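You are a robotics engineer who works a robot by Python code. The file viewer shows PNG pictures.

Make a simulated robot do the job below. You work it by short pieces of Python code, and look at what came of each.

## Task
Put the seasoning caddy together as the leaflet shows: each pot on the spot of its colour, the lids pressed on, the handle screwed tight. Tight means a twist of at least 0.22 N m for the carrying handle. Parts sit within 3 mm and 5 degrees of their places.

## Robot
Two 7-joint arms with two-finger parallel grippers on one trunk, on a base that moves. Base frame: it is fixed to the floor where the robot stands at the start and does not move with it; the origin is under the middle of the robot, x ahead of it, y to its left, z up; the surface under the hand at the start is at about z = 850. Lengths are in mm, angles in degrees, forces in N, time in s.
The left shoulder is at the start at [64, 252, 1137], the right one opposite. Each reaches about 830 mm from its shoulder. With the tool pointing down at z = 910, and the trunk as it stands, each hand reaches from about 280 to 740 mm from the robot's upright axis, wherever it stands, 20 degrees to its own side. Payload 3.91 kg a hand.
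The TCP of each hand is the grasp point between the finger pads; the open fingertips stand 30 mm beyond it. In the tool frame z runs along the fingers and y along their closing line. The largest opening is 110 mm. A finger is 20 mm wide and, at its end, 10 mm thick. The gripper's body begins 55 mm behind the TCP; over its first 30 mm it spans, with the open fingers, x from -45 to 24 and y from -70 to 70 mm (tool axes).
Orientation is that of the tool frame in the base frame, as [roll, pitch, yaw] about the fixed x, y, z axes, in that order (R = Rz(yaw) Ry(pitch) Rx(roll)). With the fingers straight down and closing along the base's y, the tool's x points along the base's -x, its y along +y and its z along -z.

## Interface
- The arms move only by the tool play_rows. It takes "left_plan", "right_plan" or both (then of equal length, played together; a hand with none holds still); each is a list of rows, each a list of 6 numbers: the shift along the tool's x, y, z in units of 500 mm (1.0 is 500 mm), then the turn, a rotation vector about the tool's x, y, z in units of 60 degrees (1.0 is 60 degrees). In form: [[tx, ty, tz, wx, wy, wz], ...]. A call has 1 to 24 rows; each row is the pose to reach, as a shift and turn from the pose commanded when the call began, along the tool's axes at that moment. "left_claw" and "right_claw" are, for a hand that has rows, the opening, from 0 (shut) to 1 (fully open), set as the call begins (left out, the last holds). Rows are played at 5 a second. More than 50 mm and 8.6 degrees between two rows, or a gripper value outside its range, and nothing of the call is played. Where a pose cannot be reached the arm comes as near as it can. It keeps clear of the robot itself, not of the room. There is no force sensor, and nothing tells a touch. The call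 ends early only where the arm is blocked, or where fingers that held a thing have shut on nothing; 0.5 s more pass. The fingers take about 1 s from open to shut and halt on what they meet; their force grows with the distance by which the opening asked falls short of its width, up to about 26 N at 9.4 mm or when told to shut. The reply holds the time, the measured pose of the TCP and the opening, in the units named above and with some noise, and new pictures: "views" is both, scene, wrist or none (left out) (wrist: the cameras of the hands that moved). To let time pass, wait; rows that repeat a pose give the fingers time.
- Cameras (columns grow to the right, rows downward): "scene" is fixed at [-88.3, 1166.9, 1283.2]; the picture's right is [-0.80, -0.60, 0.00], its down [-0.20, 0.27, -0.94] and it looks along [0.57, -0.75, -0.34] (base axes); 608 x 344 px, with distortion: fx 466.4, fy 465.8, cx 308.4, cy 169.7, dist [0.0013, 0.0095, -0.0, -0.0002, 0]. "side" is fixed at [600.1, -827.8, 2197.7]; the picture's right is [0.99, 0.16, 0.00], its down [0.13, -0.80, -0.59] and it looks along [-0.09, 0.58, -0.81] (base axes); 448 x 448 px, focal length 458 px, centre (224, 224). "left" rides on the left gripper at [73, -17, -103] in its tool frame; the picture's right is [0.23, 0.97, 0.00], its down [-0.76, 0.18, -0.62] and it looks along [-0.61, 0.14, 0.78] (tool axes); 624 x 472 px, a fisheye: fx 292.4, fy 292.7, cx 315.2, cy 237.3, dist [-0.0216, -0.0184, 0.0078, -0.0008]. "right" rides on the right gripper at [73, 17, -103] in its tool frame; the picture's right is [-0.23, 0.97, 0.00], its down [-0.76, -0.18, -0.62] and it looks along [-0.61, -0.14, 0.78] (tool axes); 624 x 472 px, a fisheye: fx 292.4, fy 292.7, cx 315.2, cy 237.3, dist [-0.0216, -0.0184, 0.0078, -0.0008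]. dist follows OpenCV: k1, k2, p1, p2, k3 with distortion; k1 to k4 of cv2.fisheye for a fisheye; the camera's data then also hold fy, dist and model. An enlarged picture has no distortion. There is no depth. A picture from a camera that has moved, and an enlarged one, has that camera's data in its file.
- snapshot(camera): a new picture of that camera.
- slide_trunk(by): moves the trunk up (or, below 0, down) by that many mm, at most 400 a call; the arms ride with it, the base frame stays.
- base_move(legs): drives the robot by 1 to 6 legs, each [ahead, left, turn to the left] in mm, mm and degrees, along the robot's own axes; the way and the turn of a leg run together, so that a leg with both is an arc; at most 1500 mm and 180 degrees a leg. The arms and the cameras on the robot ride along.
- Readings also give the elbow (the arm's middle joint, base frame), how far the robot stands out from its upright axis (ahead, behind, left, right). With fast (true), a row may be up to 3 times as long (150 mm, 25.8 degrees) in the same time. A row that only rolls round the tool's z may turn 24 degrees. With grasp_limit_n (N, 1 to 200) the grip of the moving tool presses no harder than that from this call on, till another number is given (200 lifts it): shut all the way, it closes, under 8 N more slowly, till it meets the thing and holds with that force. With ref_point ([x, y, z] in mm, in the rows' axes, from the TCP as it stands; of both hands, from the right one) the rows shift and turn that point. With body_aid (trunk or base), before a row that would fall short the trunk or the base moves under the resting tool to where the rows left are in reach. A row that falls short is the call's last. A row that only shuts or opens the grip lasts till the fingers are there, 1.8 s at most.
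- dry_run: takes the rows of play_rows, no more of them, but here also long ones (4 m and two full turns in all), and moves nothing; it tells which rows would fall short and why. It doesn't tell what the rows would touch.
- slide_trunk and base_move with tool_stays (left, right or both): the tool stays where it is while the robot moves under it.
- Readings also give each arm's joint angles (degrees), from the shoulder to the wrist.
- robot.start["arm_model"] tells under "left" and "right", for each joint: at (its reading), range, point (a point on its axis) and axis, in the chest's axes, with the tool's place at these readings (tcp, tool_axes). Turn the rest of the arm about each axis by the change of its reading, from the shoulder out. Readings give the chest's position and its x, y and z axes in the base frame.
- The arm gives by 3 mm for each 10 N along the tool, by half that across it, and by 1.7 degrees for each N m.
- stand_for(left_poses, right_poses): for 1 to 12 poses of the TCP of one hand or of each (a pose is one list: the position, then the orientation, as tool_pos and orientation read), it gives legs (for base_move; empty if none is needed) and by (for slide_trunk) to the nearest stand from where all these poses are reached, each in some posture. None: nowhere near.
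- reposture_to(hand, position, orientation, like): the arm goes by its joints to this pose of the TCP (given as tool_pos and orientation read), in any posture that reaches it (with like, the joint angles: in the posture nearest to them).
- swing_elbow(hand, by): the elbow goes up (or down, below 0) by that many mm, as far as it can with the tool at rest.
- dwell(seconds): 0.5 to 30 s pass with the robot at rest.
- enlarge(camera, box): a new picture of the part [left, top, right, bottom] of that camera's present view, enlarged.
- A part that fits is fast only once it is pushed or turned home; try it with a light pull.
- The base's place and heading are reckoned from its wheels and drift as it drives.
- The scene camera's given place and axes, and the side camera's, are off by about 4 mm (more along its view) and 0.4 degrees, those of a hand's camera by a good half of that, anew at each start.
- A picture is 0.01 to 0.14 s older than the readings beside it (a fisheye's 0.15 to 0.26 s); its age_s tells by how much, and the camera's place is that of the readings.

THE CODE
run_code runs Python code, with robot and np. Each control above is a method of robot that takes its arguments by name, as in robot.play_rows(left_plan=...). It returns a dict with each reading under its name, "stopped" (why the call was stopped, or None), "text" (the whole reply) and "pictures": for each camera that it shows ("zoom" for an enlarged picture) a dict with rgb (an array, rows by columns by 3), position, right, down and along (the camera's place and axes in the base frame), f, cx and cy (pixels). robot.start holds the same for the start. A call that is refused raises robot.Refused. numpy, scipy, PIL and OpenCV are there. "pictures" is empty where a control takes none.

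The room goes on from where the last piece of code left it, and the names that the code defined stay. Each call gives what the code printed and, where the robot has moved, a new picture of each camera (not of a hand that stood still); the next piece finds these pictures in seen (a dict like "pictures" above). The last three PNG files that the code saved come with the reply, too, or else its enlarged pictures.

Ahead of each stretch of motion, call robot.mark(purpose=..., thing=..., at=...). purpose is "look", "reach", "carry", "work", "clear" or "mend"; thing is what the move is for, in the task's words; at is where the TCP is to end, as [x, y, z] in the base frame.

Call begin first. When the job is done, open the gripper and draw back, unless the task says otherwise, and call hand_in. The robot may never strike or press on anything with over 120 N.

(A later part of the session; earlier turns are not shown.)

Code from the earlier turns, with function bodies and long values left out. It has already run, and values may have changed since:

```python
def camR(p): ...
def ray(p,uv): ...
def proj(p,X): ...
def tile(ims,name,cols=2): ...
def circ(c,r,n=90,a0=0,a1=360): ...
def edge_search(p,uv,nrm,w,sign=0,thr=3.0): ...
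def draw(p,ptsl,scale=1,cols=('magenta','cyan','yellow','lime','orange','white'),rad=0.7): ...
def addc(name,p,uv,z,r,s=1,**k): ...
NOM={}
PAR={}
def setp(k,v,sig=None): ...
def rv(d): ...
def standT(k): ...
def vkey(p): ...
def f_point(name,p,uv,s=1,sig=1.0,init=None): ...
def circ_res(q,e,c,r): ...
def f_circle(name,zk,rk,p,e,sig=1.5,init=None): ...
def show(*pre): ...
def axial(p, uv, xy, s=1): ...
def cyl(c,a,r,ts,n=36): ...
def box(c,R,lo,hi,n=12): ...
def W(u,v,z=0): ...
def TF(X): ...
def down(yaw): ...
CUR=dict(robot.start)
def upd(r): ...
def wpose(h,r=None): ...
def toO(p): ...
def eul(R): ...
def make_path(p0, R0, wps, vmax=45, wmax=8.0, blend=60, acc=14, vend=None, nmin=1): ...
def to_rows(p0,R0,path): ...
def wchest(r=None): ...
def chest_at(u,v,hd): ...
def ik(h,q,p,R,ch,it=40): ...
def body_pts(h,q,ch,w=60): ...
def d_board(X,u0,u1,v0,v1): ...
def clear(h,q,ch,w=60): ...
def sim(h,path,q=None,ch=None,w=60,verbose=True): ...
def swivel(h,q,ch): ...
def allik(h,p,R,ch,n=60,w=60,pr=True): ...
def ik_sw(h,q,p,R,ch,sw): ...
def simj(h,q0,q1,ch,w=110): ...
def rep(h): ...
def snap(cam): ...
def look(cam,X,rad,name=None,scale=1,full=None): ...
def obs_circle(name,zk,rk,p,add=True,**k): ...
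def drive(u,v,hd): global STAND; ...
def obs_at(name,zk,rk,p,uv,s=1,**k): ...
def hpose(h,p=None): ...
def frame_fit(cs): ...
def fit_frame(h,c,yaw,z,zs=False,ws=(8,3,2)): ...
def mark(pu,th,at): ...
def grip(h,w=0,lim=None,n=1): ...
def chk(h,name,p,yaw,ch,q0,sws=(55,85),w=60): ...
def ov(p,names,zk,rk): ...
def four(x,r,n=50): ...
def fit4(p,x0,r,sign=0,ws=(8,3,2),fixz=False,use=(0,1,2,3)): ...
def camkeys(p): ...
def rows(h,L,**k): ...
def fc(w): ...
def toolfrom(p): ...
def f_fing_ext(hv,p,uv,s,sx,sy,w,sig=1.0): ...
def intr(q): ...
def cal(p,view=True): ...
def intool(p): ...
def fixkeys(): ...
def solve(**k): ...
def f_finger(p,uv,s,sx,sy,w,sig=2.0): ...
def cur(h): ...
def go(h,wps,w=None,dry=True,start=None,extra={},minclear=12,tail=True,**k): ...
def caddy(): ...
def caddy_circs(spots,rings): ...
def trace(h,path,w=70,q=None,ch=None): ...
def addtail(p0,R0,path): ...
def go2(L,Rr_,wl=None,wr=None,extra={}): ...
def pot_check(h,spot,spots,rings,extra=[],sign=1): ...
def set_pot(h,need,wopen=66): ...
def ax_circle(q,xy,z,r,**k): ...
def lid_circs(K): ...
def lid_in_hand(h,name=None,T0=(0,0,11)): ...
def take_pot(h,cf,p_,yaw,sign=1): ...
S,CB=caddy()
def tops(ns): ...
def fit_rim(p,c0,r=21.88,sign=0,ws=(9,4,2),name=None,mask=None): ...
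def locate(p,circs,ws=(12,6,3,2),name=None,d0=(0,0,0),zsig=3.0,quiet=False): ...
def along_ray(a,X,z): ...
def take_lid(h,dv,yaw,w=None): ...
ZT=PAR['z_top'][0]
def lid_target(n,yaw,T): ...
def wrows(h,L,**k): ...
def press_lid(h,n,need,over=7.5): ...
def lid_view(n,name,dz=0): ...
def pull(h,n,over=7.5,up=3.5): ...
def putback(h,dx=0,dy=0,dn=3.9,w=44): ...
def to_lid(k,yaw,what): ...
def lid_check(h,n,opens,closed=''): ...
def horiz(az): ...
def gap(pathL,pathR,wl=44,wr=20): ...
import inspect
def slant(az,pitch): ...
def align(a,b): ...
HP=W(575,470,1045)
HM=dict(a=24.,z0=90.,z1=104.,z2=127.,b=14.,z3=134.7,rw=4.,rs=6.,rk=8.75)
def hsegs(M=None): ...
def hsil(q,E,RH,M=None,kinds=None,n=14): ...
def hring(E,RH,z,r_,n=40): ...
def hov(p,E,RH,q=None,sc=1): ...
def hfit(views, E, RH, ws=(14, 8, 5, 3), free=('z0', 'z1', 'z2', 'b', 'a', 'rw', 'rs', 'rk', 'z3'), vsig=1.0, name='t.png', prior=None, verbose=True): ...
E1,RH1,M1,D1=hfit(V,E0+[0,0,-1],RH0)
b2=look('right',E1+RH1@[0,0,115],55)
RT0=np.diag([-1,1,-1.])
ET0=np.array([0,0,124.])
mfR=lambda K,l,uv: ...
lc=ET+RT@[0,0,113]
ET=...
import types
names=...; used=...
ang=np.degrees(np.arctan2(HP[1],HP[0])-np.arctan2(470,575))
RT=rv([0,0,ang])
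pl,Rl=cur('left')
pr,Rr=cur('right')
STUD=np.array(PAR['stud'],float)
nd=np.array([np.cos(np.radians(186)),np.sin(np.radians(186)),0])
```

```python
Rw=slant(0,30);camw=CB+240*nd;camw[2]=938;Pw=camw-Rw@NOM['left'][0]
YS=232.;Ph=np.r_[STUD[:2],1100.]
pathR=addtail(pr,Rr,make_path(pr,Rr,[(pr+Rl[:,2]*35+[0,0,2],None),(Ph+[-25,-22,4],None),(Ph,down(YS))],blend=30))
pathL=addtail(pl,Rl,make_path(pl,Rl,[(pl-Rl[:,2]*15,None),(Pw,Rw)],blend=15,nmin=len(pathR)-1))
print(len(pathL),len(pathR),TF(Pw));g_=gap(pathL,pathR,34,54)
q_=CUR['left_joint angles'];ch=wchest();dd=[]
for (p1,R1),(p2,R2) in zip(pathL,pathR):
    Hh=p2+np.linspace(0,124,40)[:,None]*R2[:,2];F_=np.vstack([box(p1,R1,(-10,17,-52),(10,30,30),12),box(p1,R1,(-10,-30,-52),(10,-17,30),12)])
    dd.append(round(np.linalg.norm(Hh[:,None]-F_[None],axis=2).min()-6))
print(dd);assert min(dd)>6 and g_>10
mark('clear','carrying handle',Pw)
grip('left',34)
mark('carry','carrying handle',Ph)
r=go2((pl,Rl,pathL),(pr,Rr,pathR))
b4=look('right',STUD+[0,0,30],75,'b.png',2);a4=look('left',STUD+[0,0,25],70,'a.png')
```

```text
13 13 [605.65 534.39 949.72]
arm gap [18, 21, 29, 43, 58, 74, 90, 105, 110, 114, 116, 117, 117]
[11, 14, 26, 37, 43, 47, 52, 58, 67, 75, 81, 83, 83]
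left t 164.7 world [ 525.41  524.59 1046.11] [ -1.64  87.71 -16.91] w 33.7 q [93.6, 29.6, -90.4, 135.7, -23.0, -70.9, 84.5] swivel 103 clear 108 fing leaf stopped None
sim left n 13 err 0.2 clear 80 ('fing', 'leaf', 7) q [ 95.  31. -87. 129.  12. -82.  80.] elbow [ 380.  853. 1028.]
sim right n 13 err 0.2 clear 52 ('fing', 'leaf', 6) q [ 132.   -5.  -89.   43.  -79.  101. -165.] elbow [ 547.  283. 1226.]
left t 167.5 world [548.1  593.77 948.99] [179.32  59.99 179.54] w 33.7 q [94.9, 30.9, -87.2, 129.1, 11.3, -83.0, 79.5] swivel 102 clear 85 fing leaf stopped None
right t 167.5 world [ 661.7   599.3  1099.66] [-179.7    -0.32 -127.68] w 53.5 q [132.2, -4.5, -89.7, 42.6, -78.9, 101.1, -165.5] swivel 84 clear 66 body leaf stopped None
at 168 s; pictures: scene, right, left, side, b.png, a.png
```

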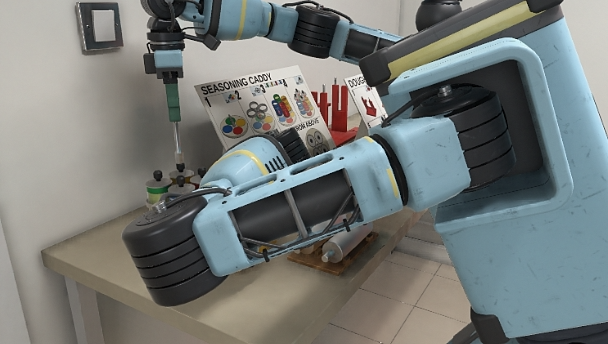

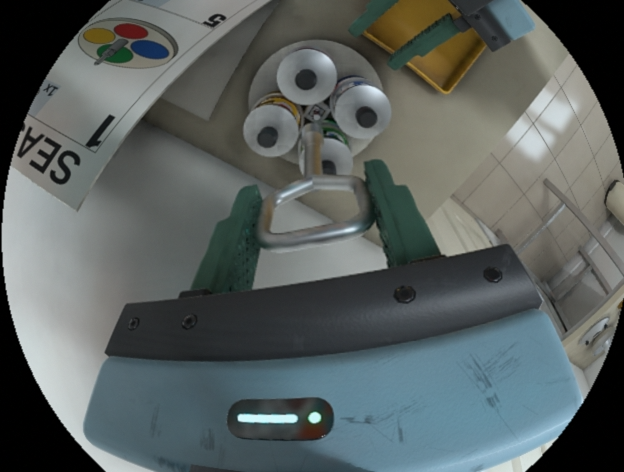

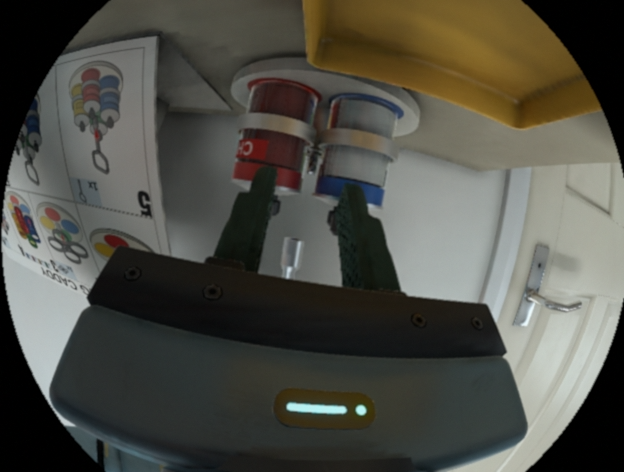

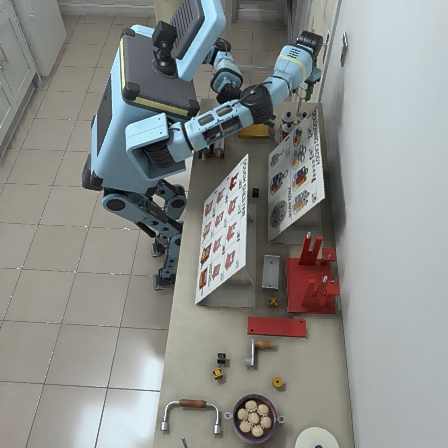

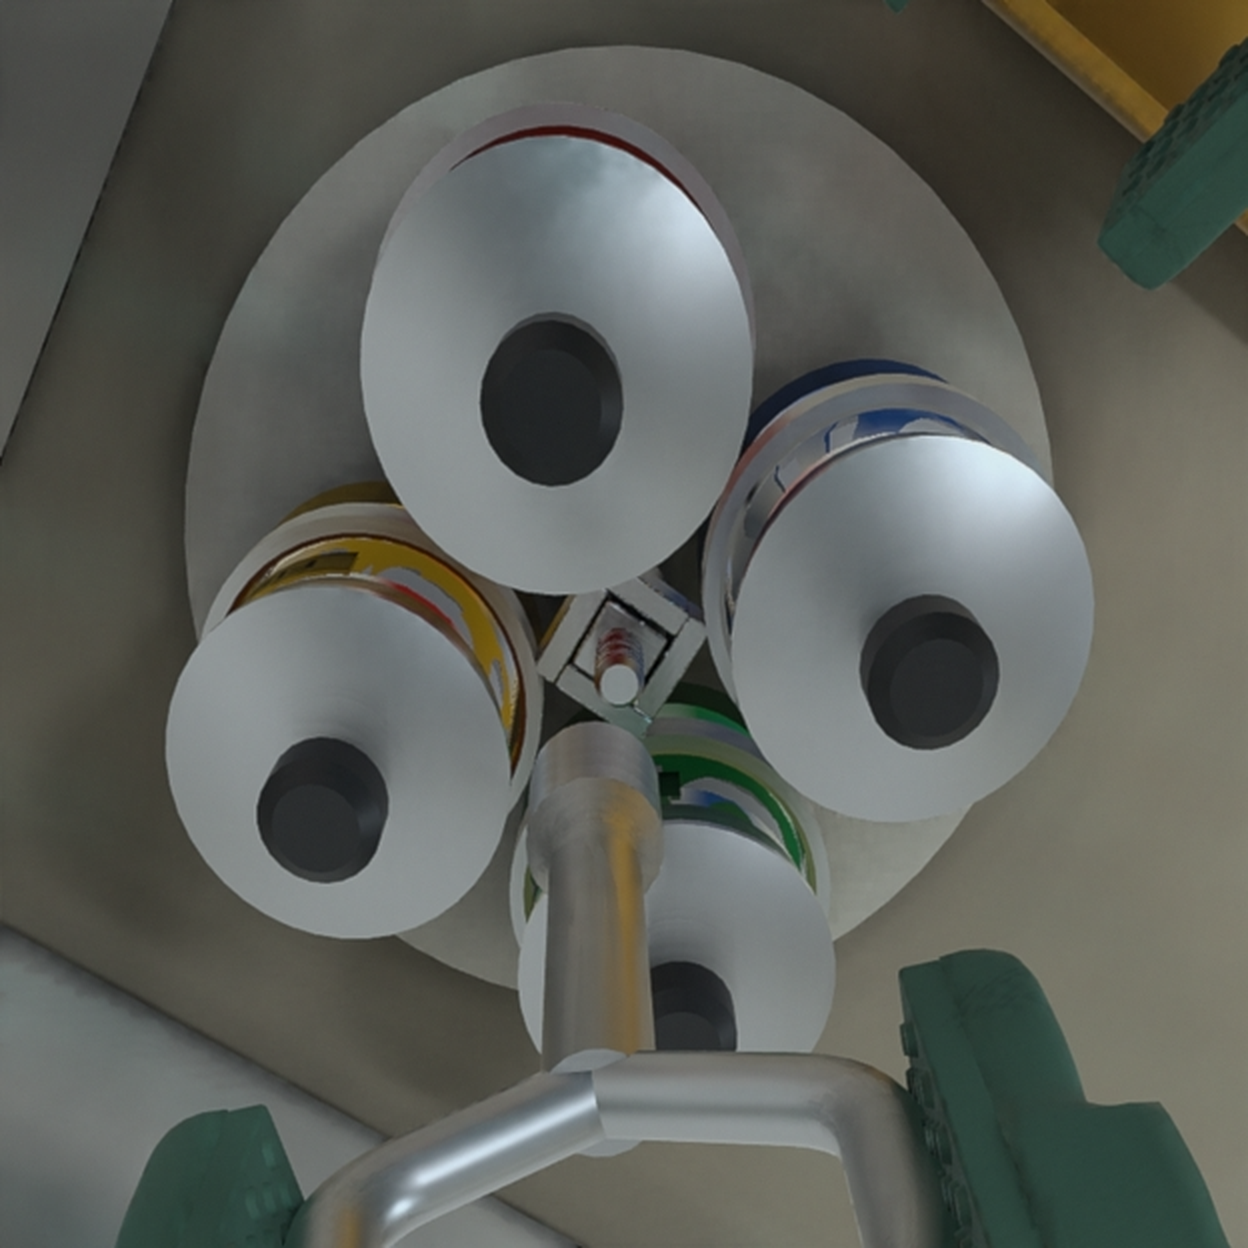

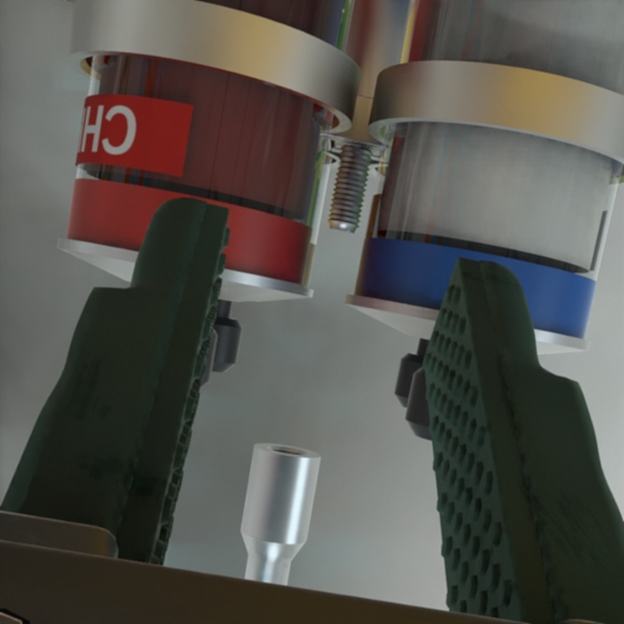

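```python
pr,Rr=cur('right');Ew=pr+Rr@[0,-2,124];RHw=Rr@np.diag([-1,1,-1.])
b5=look('right',Ew+[0,0,70],62);a5=look('left',STUD+[0,0,38],60);s5=look('scene',Ew+[0,0,25],125)
tile([hov(b5,Ew,RHw),hov(a5,Ew,RHw)],'t.png')
qs=cal(s5,False)
kn=[np.r_[PAR['t'+K][:2],ZT+27] for K in 'RYBG']
draw(s5,[proj(qs,hsil(qs,Ew,RHw)[0]),proj(qs,hring(Ew,RHw,0,HM['rk'])),proj(qs,np.vstack([circ(k,5,20) for k in kn]))],2).save('s.png')
qa=cal(a5,False)
draw(a5,[proj(qa,np.vstack([circ(STUD,4,24),circ(STUD-[0,0,20],4,24)])),proj(qa,STUD+np.linspace(-20,100,60)[:,None]*[0,0,1.])],2).save('a.png')
```

```text
at 168 s; pictures: t.png, s.png, a.png
```

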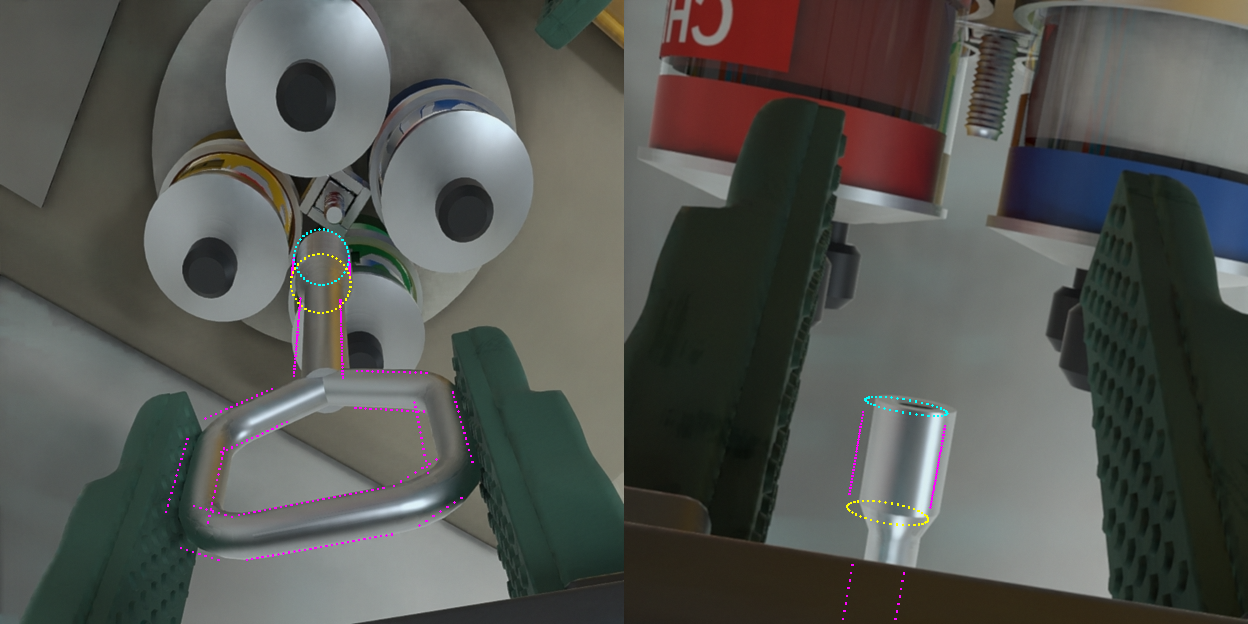

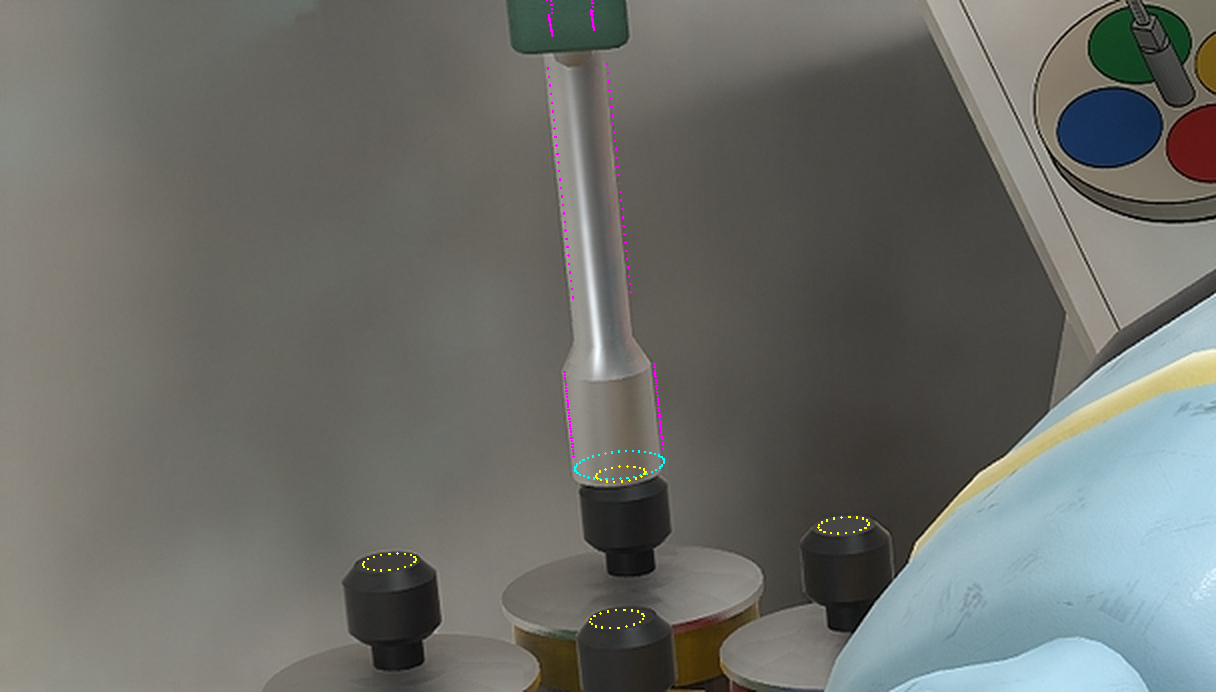

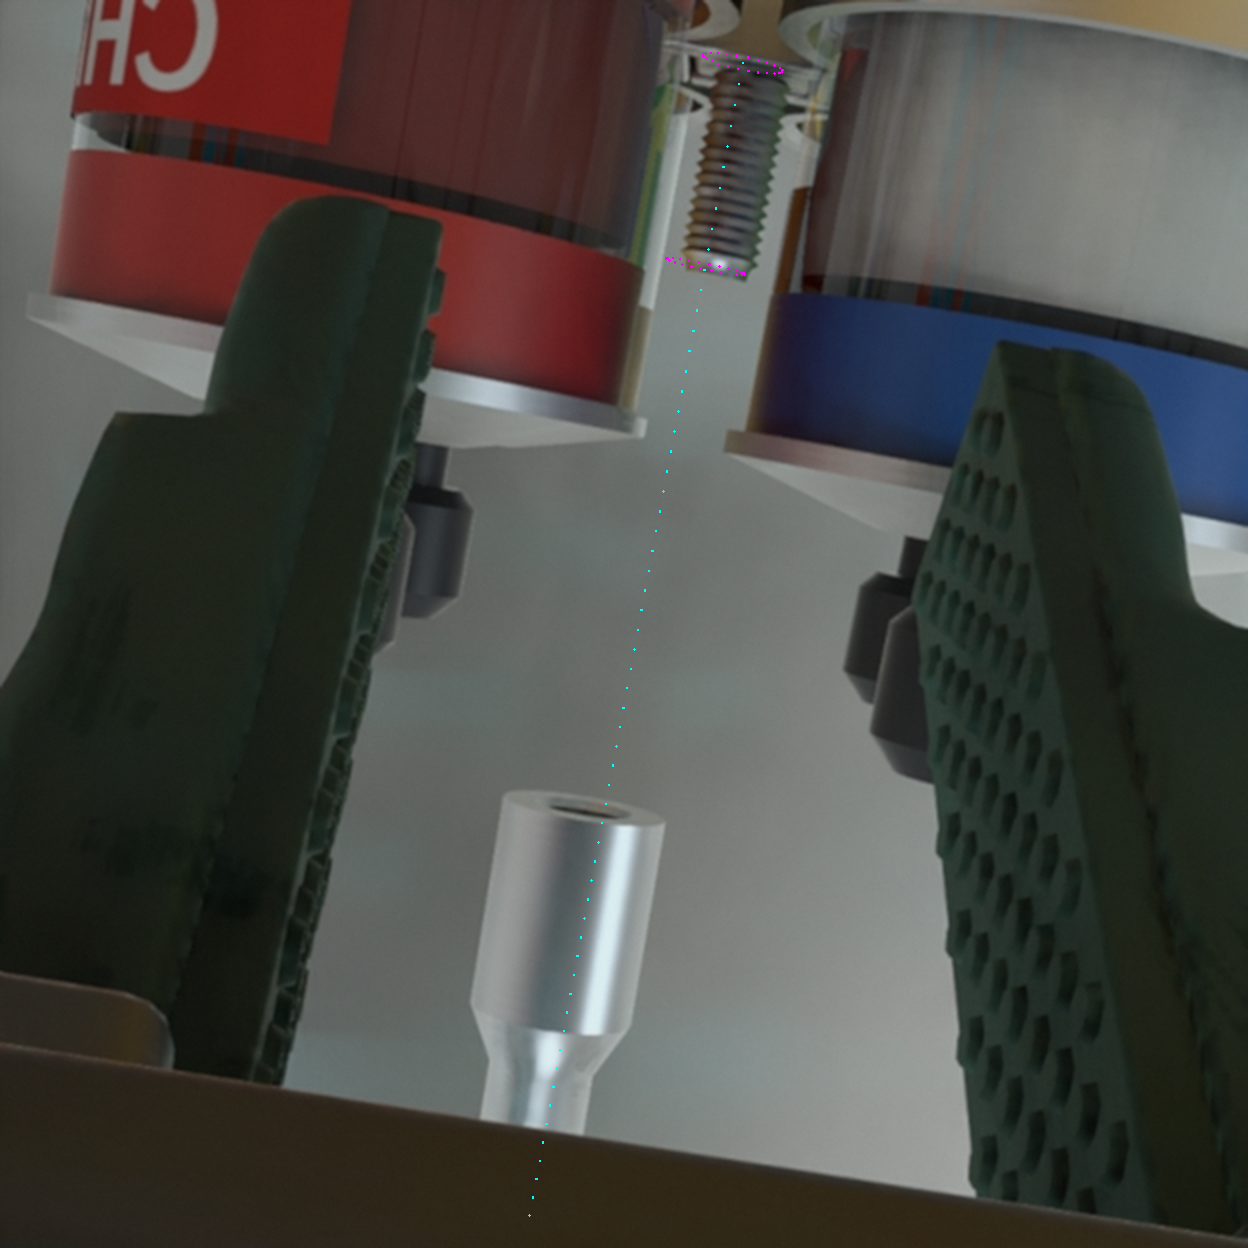

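```python
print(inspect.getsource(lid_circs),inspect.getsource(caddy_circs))
def shifted(p,d):
    q=cal(p,False);q['position']=q['position']-d;return q
lidc=[(np.r_[PAR['t'+K][:2],ZT+2],26.5,-1) for K in 'RYBG']
dR=locate(b5,lidc+[(CB,80,-1)],name='l.png')
qb=shifted(b5,dR)
bz=look('right',STUD+[0,0,10],25);dz_=locate(bz,lidc,d0=dR,zsig=.5);qz=shifted(bz,dz_)
draw(bz,[proj(qz,circ(STUD,3,24)),proj(qz,np.vstack([circ(c,r_,90) for c,r_,_ in lidc]))],2).save('b.png')
def raypt(q,uv,X):
    d=ray(q,np.array(uv,float))[0];return q['position']+d*((X-q['position'])@d)
dL=raypt(qa,np.array([716,274])/2,STUD)-STUD;print('dL',dL)
qa2=shifted(a5,dL)
Vw=[(b5,qb,lambda K,l,uv:K!='side'),(a5,qa2,lambda K,l,uv:l[:,2]<33),(s5,qs,lambda K,l,uv:l[:,2]<84)]
E2,RH2,M2,D2=hfit(Vw,Ew+[0,1,-1],RHw,ws=(8,5,3,2),vsig=0.3,name='t.png')
```

```text
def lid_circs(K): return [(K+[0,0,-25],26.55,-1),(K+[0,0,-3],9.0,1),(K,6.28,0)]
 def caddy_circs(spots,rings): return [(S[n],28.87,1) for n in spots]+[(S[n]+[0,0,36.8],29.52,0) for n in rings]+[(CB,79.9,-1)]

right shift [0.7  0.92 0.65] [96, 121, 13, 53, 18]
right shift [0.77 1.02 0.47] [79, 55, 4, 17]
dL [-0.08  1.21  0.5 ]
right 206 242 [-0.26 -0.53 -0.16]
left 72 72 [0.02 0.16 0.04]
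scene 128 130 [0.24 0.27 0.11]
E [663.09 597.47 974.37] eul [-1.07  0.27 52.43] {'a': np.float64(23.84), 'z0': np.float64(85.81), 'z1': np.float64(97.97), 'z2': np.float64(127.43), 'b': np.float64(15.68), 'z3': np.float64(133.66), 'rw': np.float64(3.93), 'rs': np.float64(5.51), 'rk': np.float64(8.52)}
at 168 s; pictures: l.png, b.png, t.png
```

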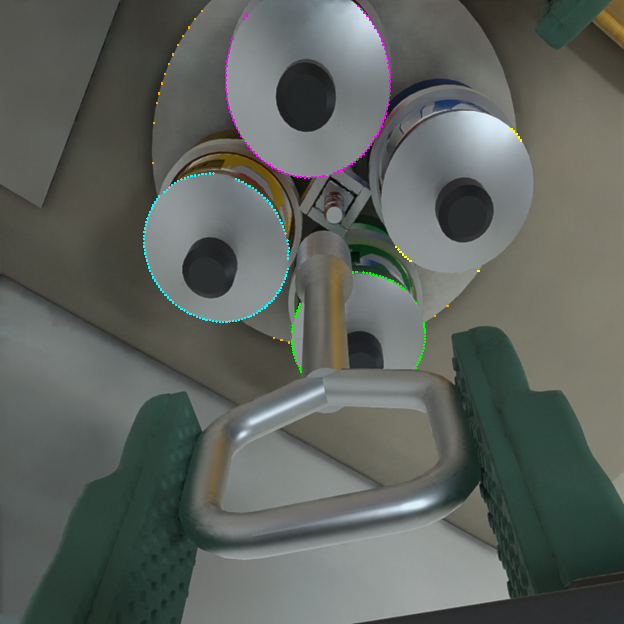

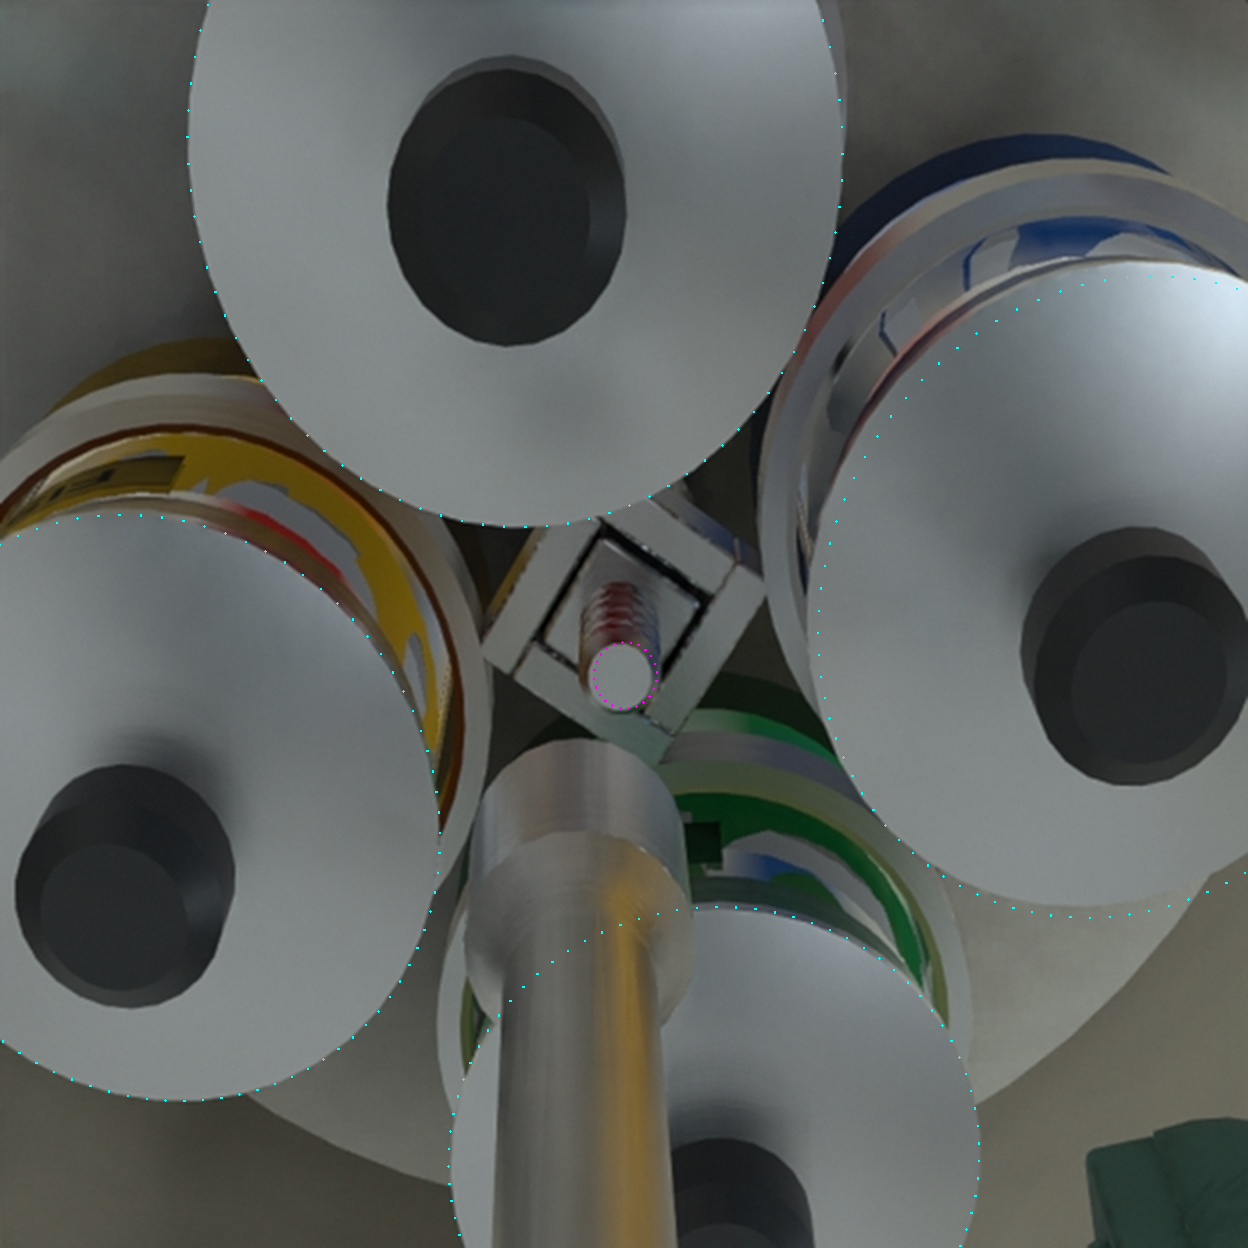

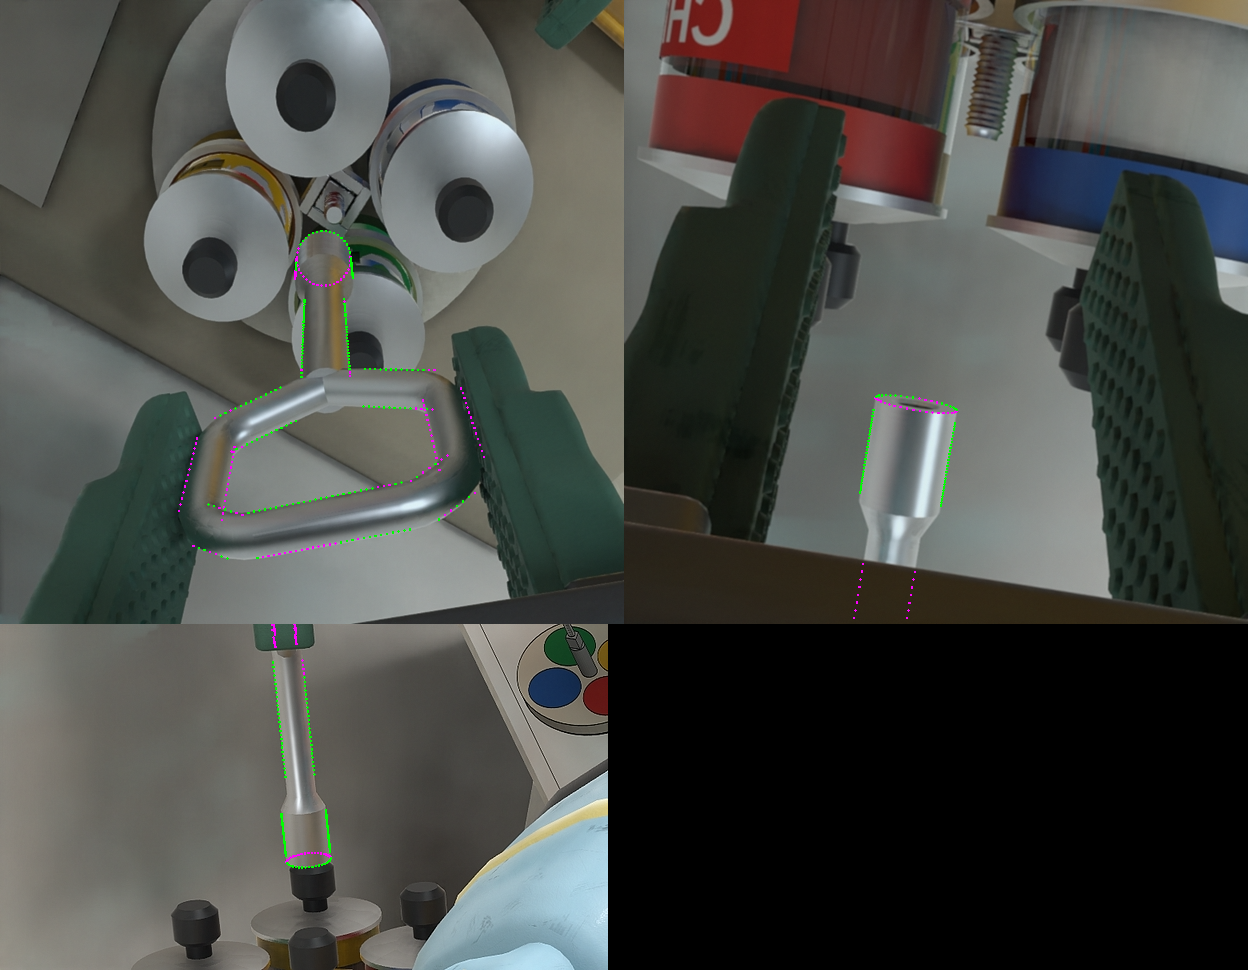

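```python
HM.update({k:float(v) for k,v in M2.items()})
pr,Rr=cur('right');print(pr,eul(Rr));print('in tool',Rr.T@(E2-pr),Rr.T@RH2[:,2])
Qc=align(RH2[:,2],[0,0,1]);Et=STUD+[0,-0.2,4]
Pt=Et+Qc@(pr-E2);Rt=Qc@Rr
mark('carry','carrying handle',Pt-[0,0,8])
go('right',[(Pt+[0,0,20],Rt),(Pt,Rt)],start=(pr,Rr),vmax=22,vend=6,blend=15)
def meas(E,RH,name='t.png',ws=(10,6,3,2)):
    global pb_,pa_,ps_
    pb_=look('right',E+[0,0,55],70);pa_=look('left',STUD+[0,0,25],52);ps_=look('scene',E+[0,0,65],125)
    d=locate(pb_,[lidc[0],lidc[1],lidc[3]],zsig=1.5);return pb_,pa_,ps_,shifted(pb_,d)
pb_,pa_,ps_,qb=meas(Et,Qc@RH2)
az_=look('left',STUD+[0,0,3],25,'a.png',2)
```

```text
[ 661.72  599.16 1099.77] [-179.66   -0.32 -127.77]
in tool [ -0.21  -1.38 125.41] [ 0.    0.01 -1.  ]
rows 6 predicted clear 53 ('body', 'leaf', 4) q [ 128.   -1.  -91.   50.  -80.   96. -162.] err 0.2
right t 168.9 world [ 662.28  601.53 1048.36] [ 179.3     0.08 -127.98] w 53.7 q [127.4, -1.9, -90.8, 48.9, -80.4, 96.0, -162.3] swivel 85 clear 55 body leaf stopped None
  miss [0.15 1.08 0.33] [ 0.07 -0.12 -0.26]
right shift [-0.81  2.02  0.23] [102, 83, 71]
at 169 s; pictures: scene, right, side, a.png
```

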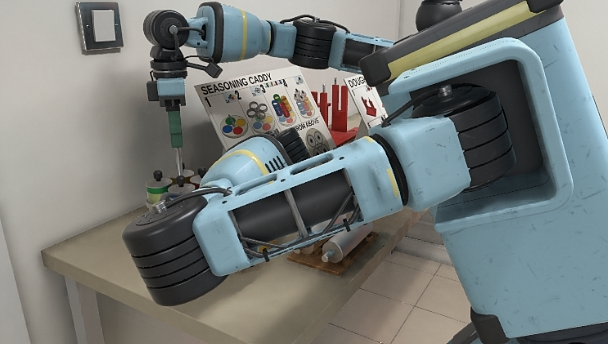

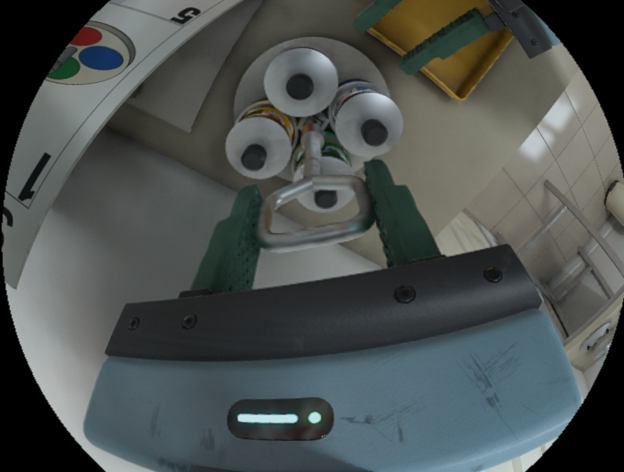

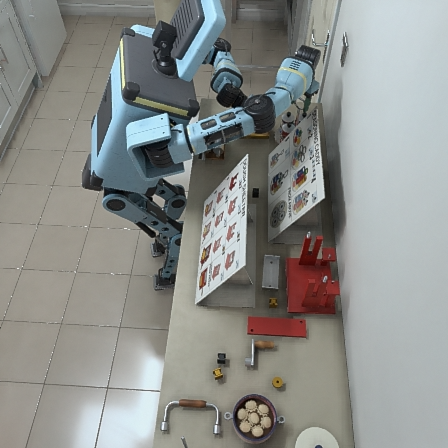

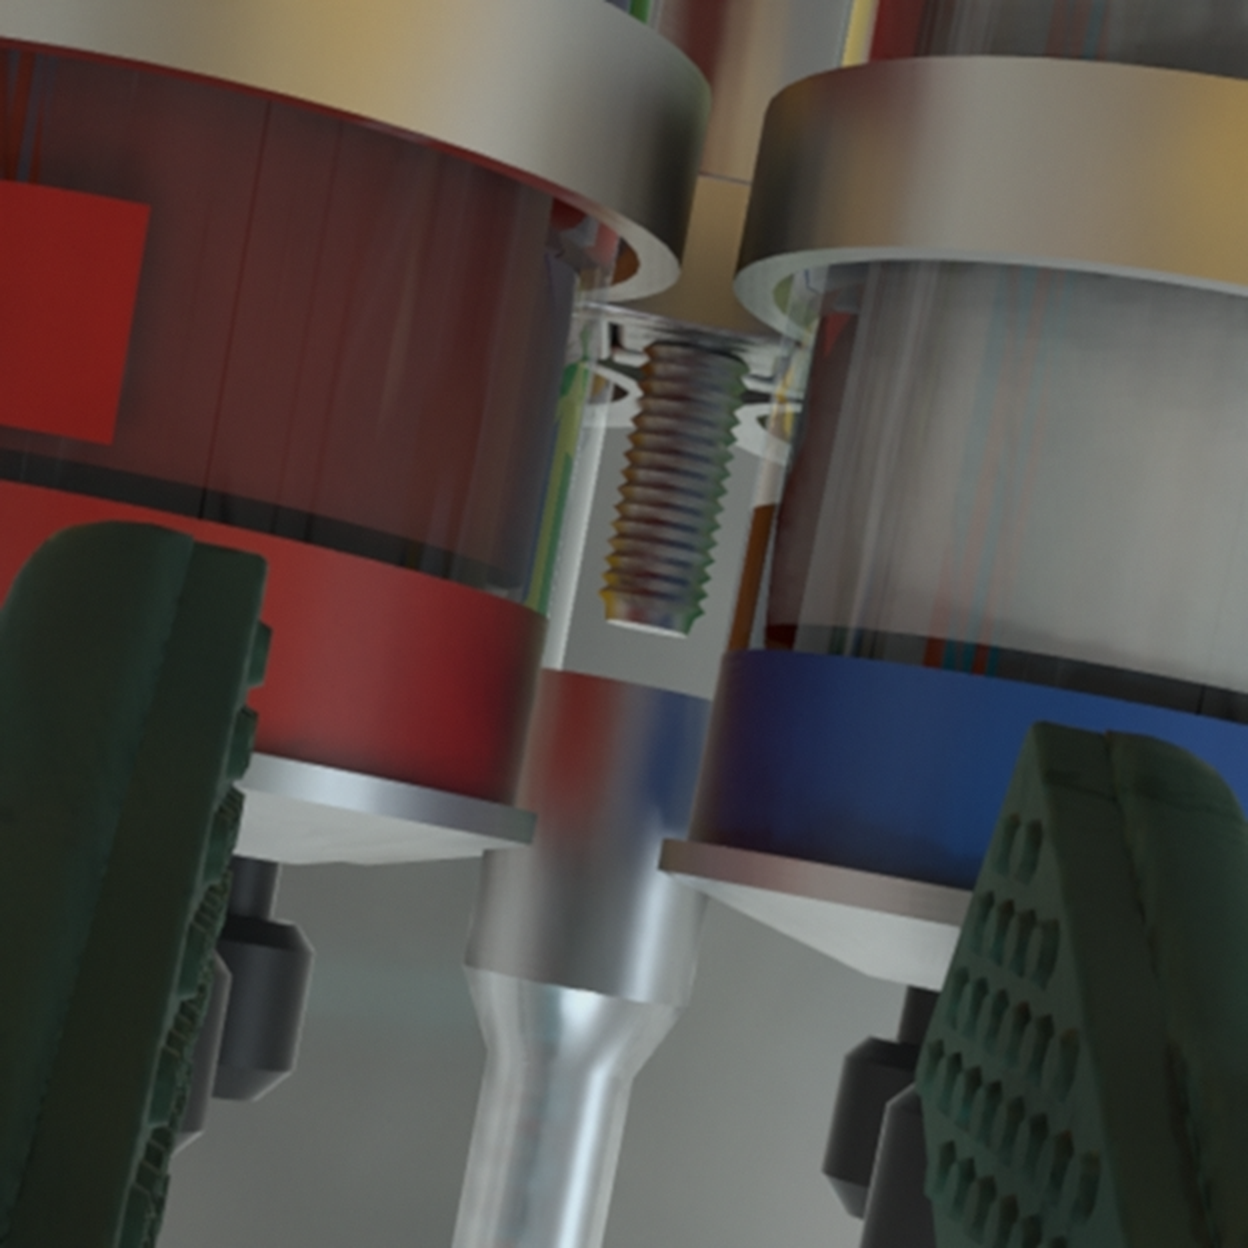

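```python
qz=cal(az_,False);dL=raypt(qz,np.array([647.5,627])/2,STUD)-STUD;print(dL)
def rel(p,ref,qref):
    # same resting camera: carry the registered pose of picture ref over to picture p
    q=intool(p);r_=intool(ref);Rm=camR(qref).T@camR(r_);q['position']=qref['position']
    for k in('right','down','along'): q[k]=Rm@q[k]
    return q
qz2=shifted(az_,dL)
Vw=[(pb_,qb,lambda K,l,uv:K!='side'),(az_,qz2,lambda K,l,uv:(l[:,2]<60)&(l[:,2]>16)),(ps_,cal(ps_,False),lambda K,l,uv:(l[:,2]<84)&(l[:,2]>32))]
E3,RH3,_,D3=hfit(Vw,Et,Qc@RH2,ws=(8,5,3,2),vsig=0.3,free=(),name='t.png');print(E3-STUD)
draw(ps_,[proj(cal(ps_,False),np.vstack([circ(k,6.28,20) for k in kn]))],2).save('s.png')
```

```text
[-0.05  0.96  0.57]
right 187 227 [ 0.03 -0.16 -0.  ]
left 14 16 [-0.    0.19  0.  ]
scene 56 56 [-0.02 -0.03 -0.  ]
E [662.51 600.29 923.56] eul [-0.   -0.09 52.16] {'a': 23.84, 'z0': 85.81, 'z1': 97.97, 'z2': 127.43, 'b': 15.68, 'z3': 133.66, 'rw': 3.93, 'rs': 5.51, 'rk': 8.52}
[ 0.97 -0.47  4.89]
at 169 s; pictures: t.png, s.png
```

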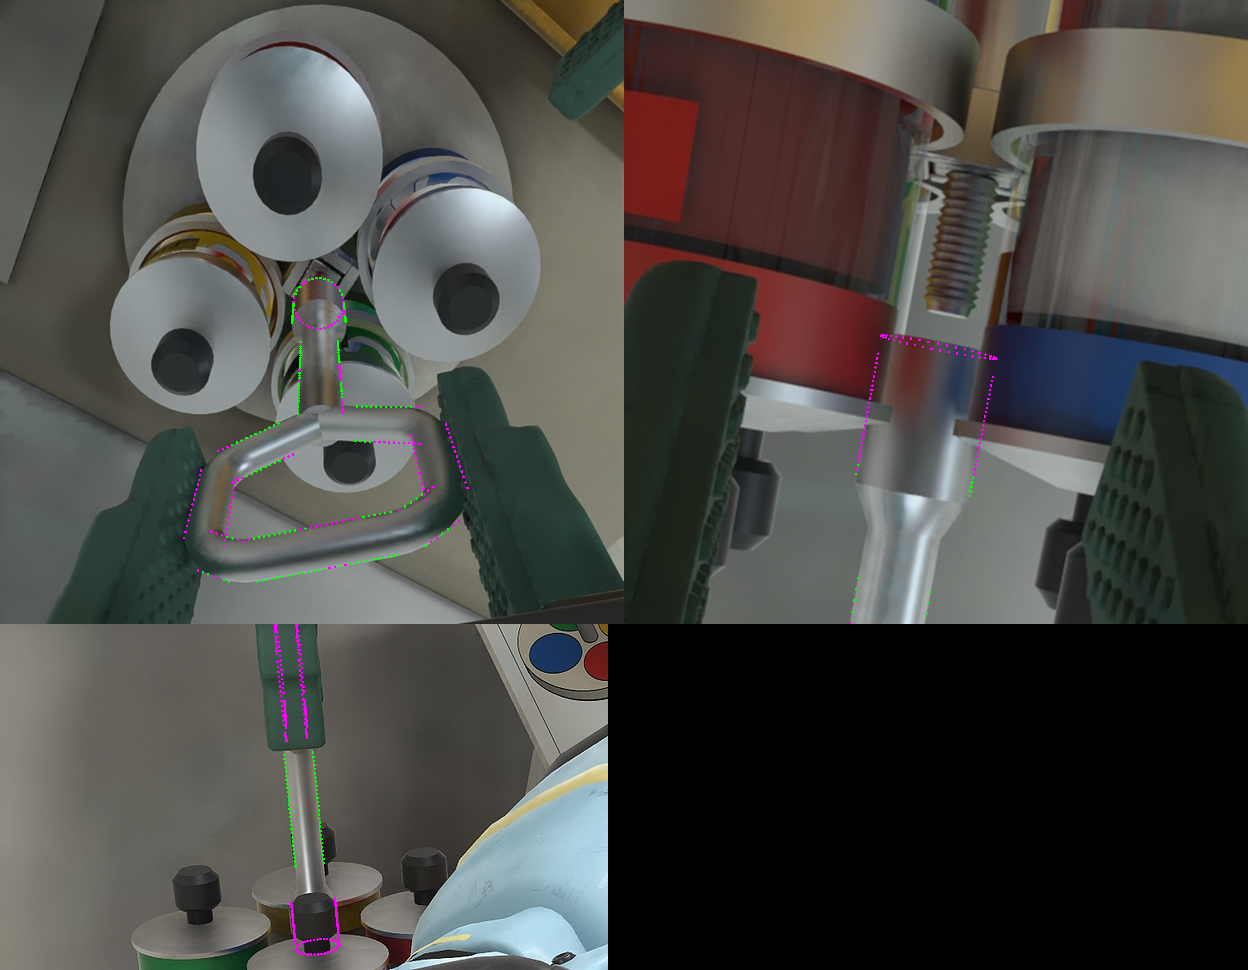

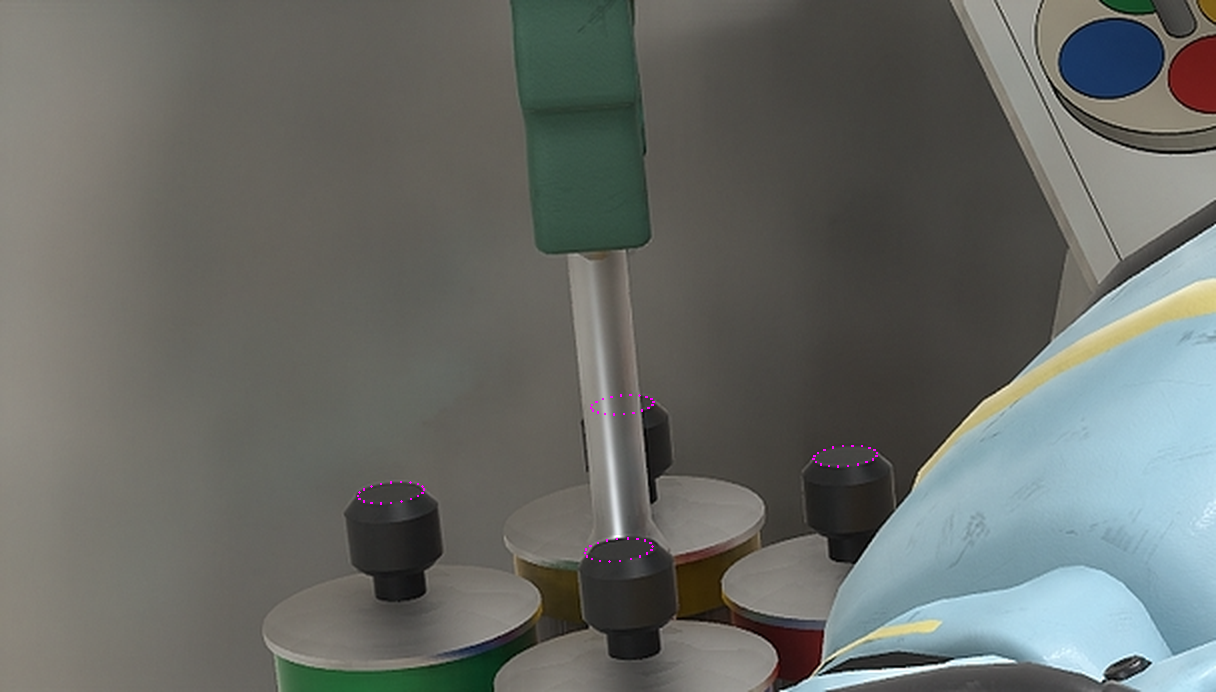

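```python
def zs(h='right',n=6): return np.mean([hpose(h)[0] for _ in range(n)],0)
P_above=zs();print(P_above)
mark('carry','carrying handle',Pt-[0,0,9])
wrows('right',[(-0.6,0.2,-2.5),(-0.6,0.2,-5.5),(-0.6,0.2,-8.5),(-0.6,0.2,-9)])
print(zs()-P_above)
az1=look('left',STUD+[0,0,3],25);bz1=look('right',STUD+[0,0,60],70);tile([az1,bz1],'t.png')
```

```text
[ 661.39  601.34 1048.46]
right t 169.9 world [ 661.31  602.88 1038.26] [ 179.3     0.08 -127.98] w 53.7 q [126.7, -1.5, -91.1, 49.9, -80.8, 95.2, -161.9] swivel 85 clear 54 body leaf stopped None
[-0.56 -0.7  -9.93]
at 170 s; pictures: scene, right, side, t.png
```

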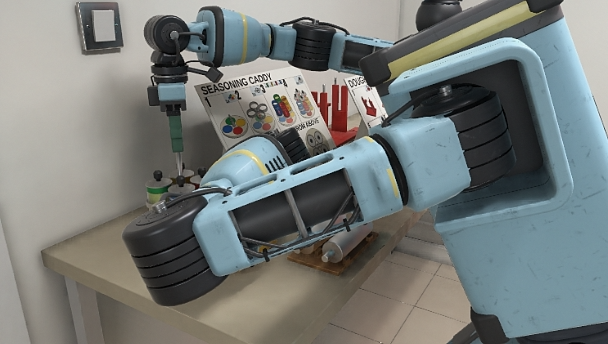

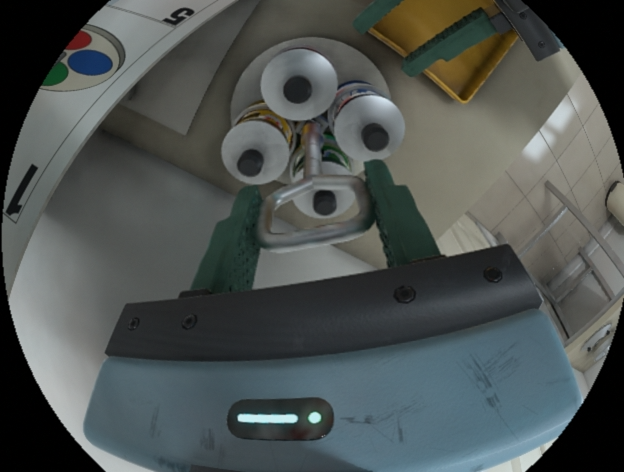

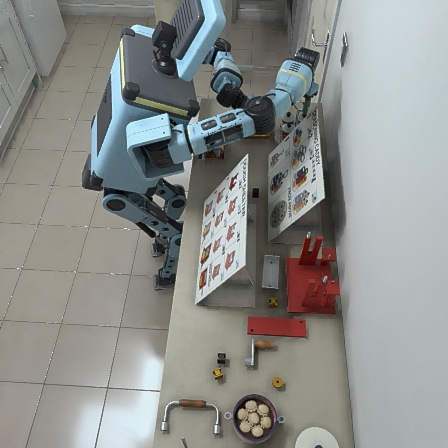

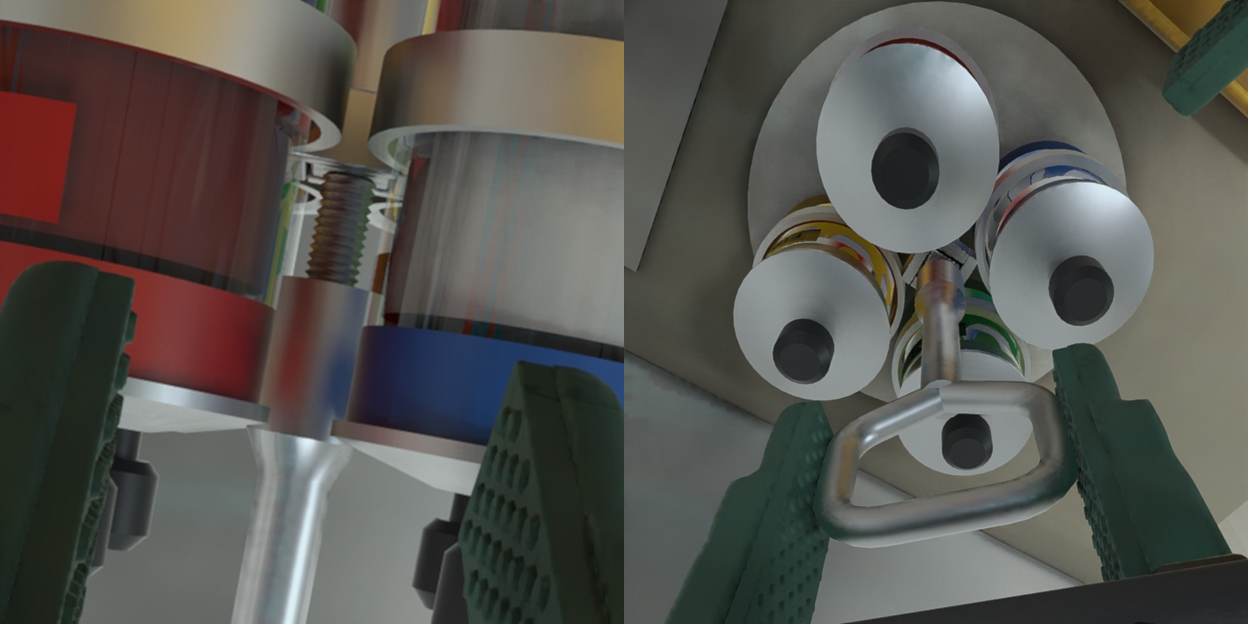

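```python
mark('carry','carrying handle',Pt-[0,0,20])
wrows('right',[(0,0,-3),(0,0,-7),(0,0,-10.5),(0,0,-11)])
print(zs()-P_above)
az2_=look('left',STUD+[0,0,3],25);bz2=look('right',STUD+[0,0,50],70);tile([az2_,bz2],'t.png')
```

```text
right t 170.8 world [ 661.58  601.49 1029.76] [ 179.1     0.08 -127.88] w 53.7 q [125.7, -1.2, -91.3, 50.3, -81.2, 94.4, -161.7] swivel 85 clear 53 body leaf stopped None
[  0.27  -0.09 -20.03]
at 171 s; pictures: scene, right, side, t.png
```

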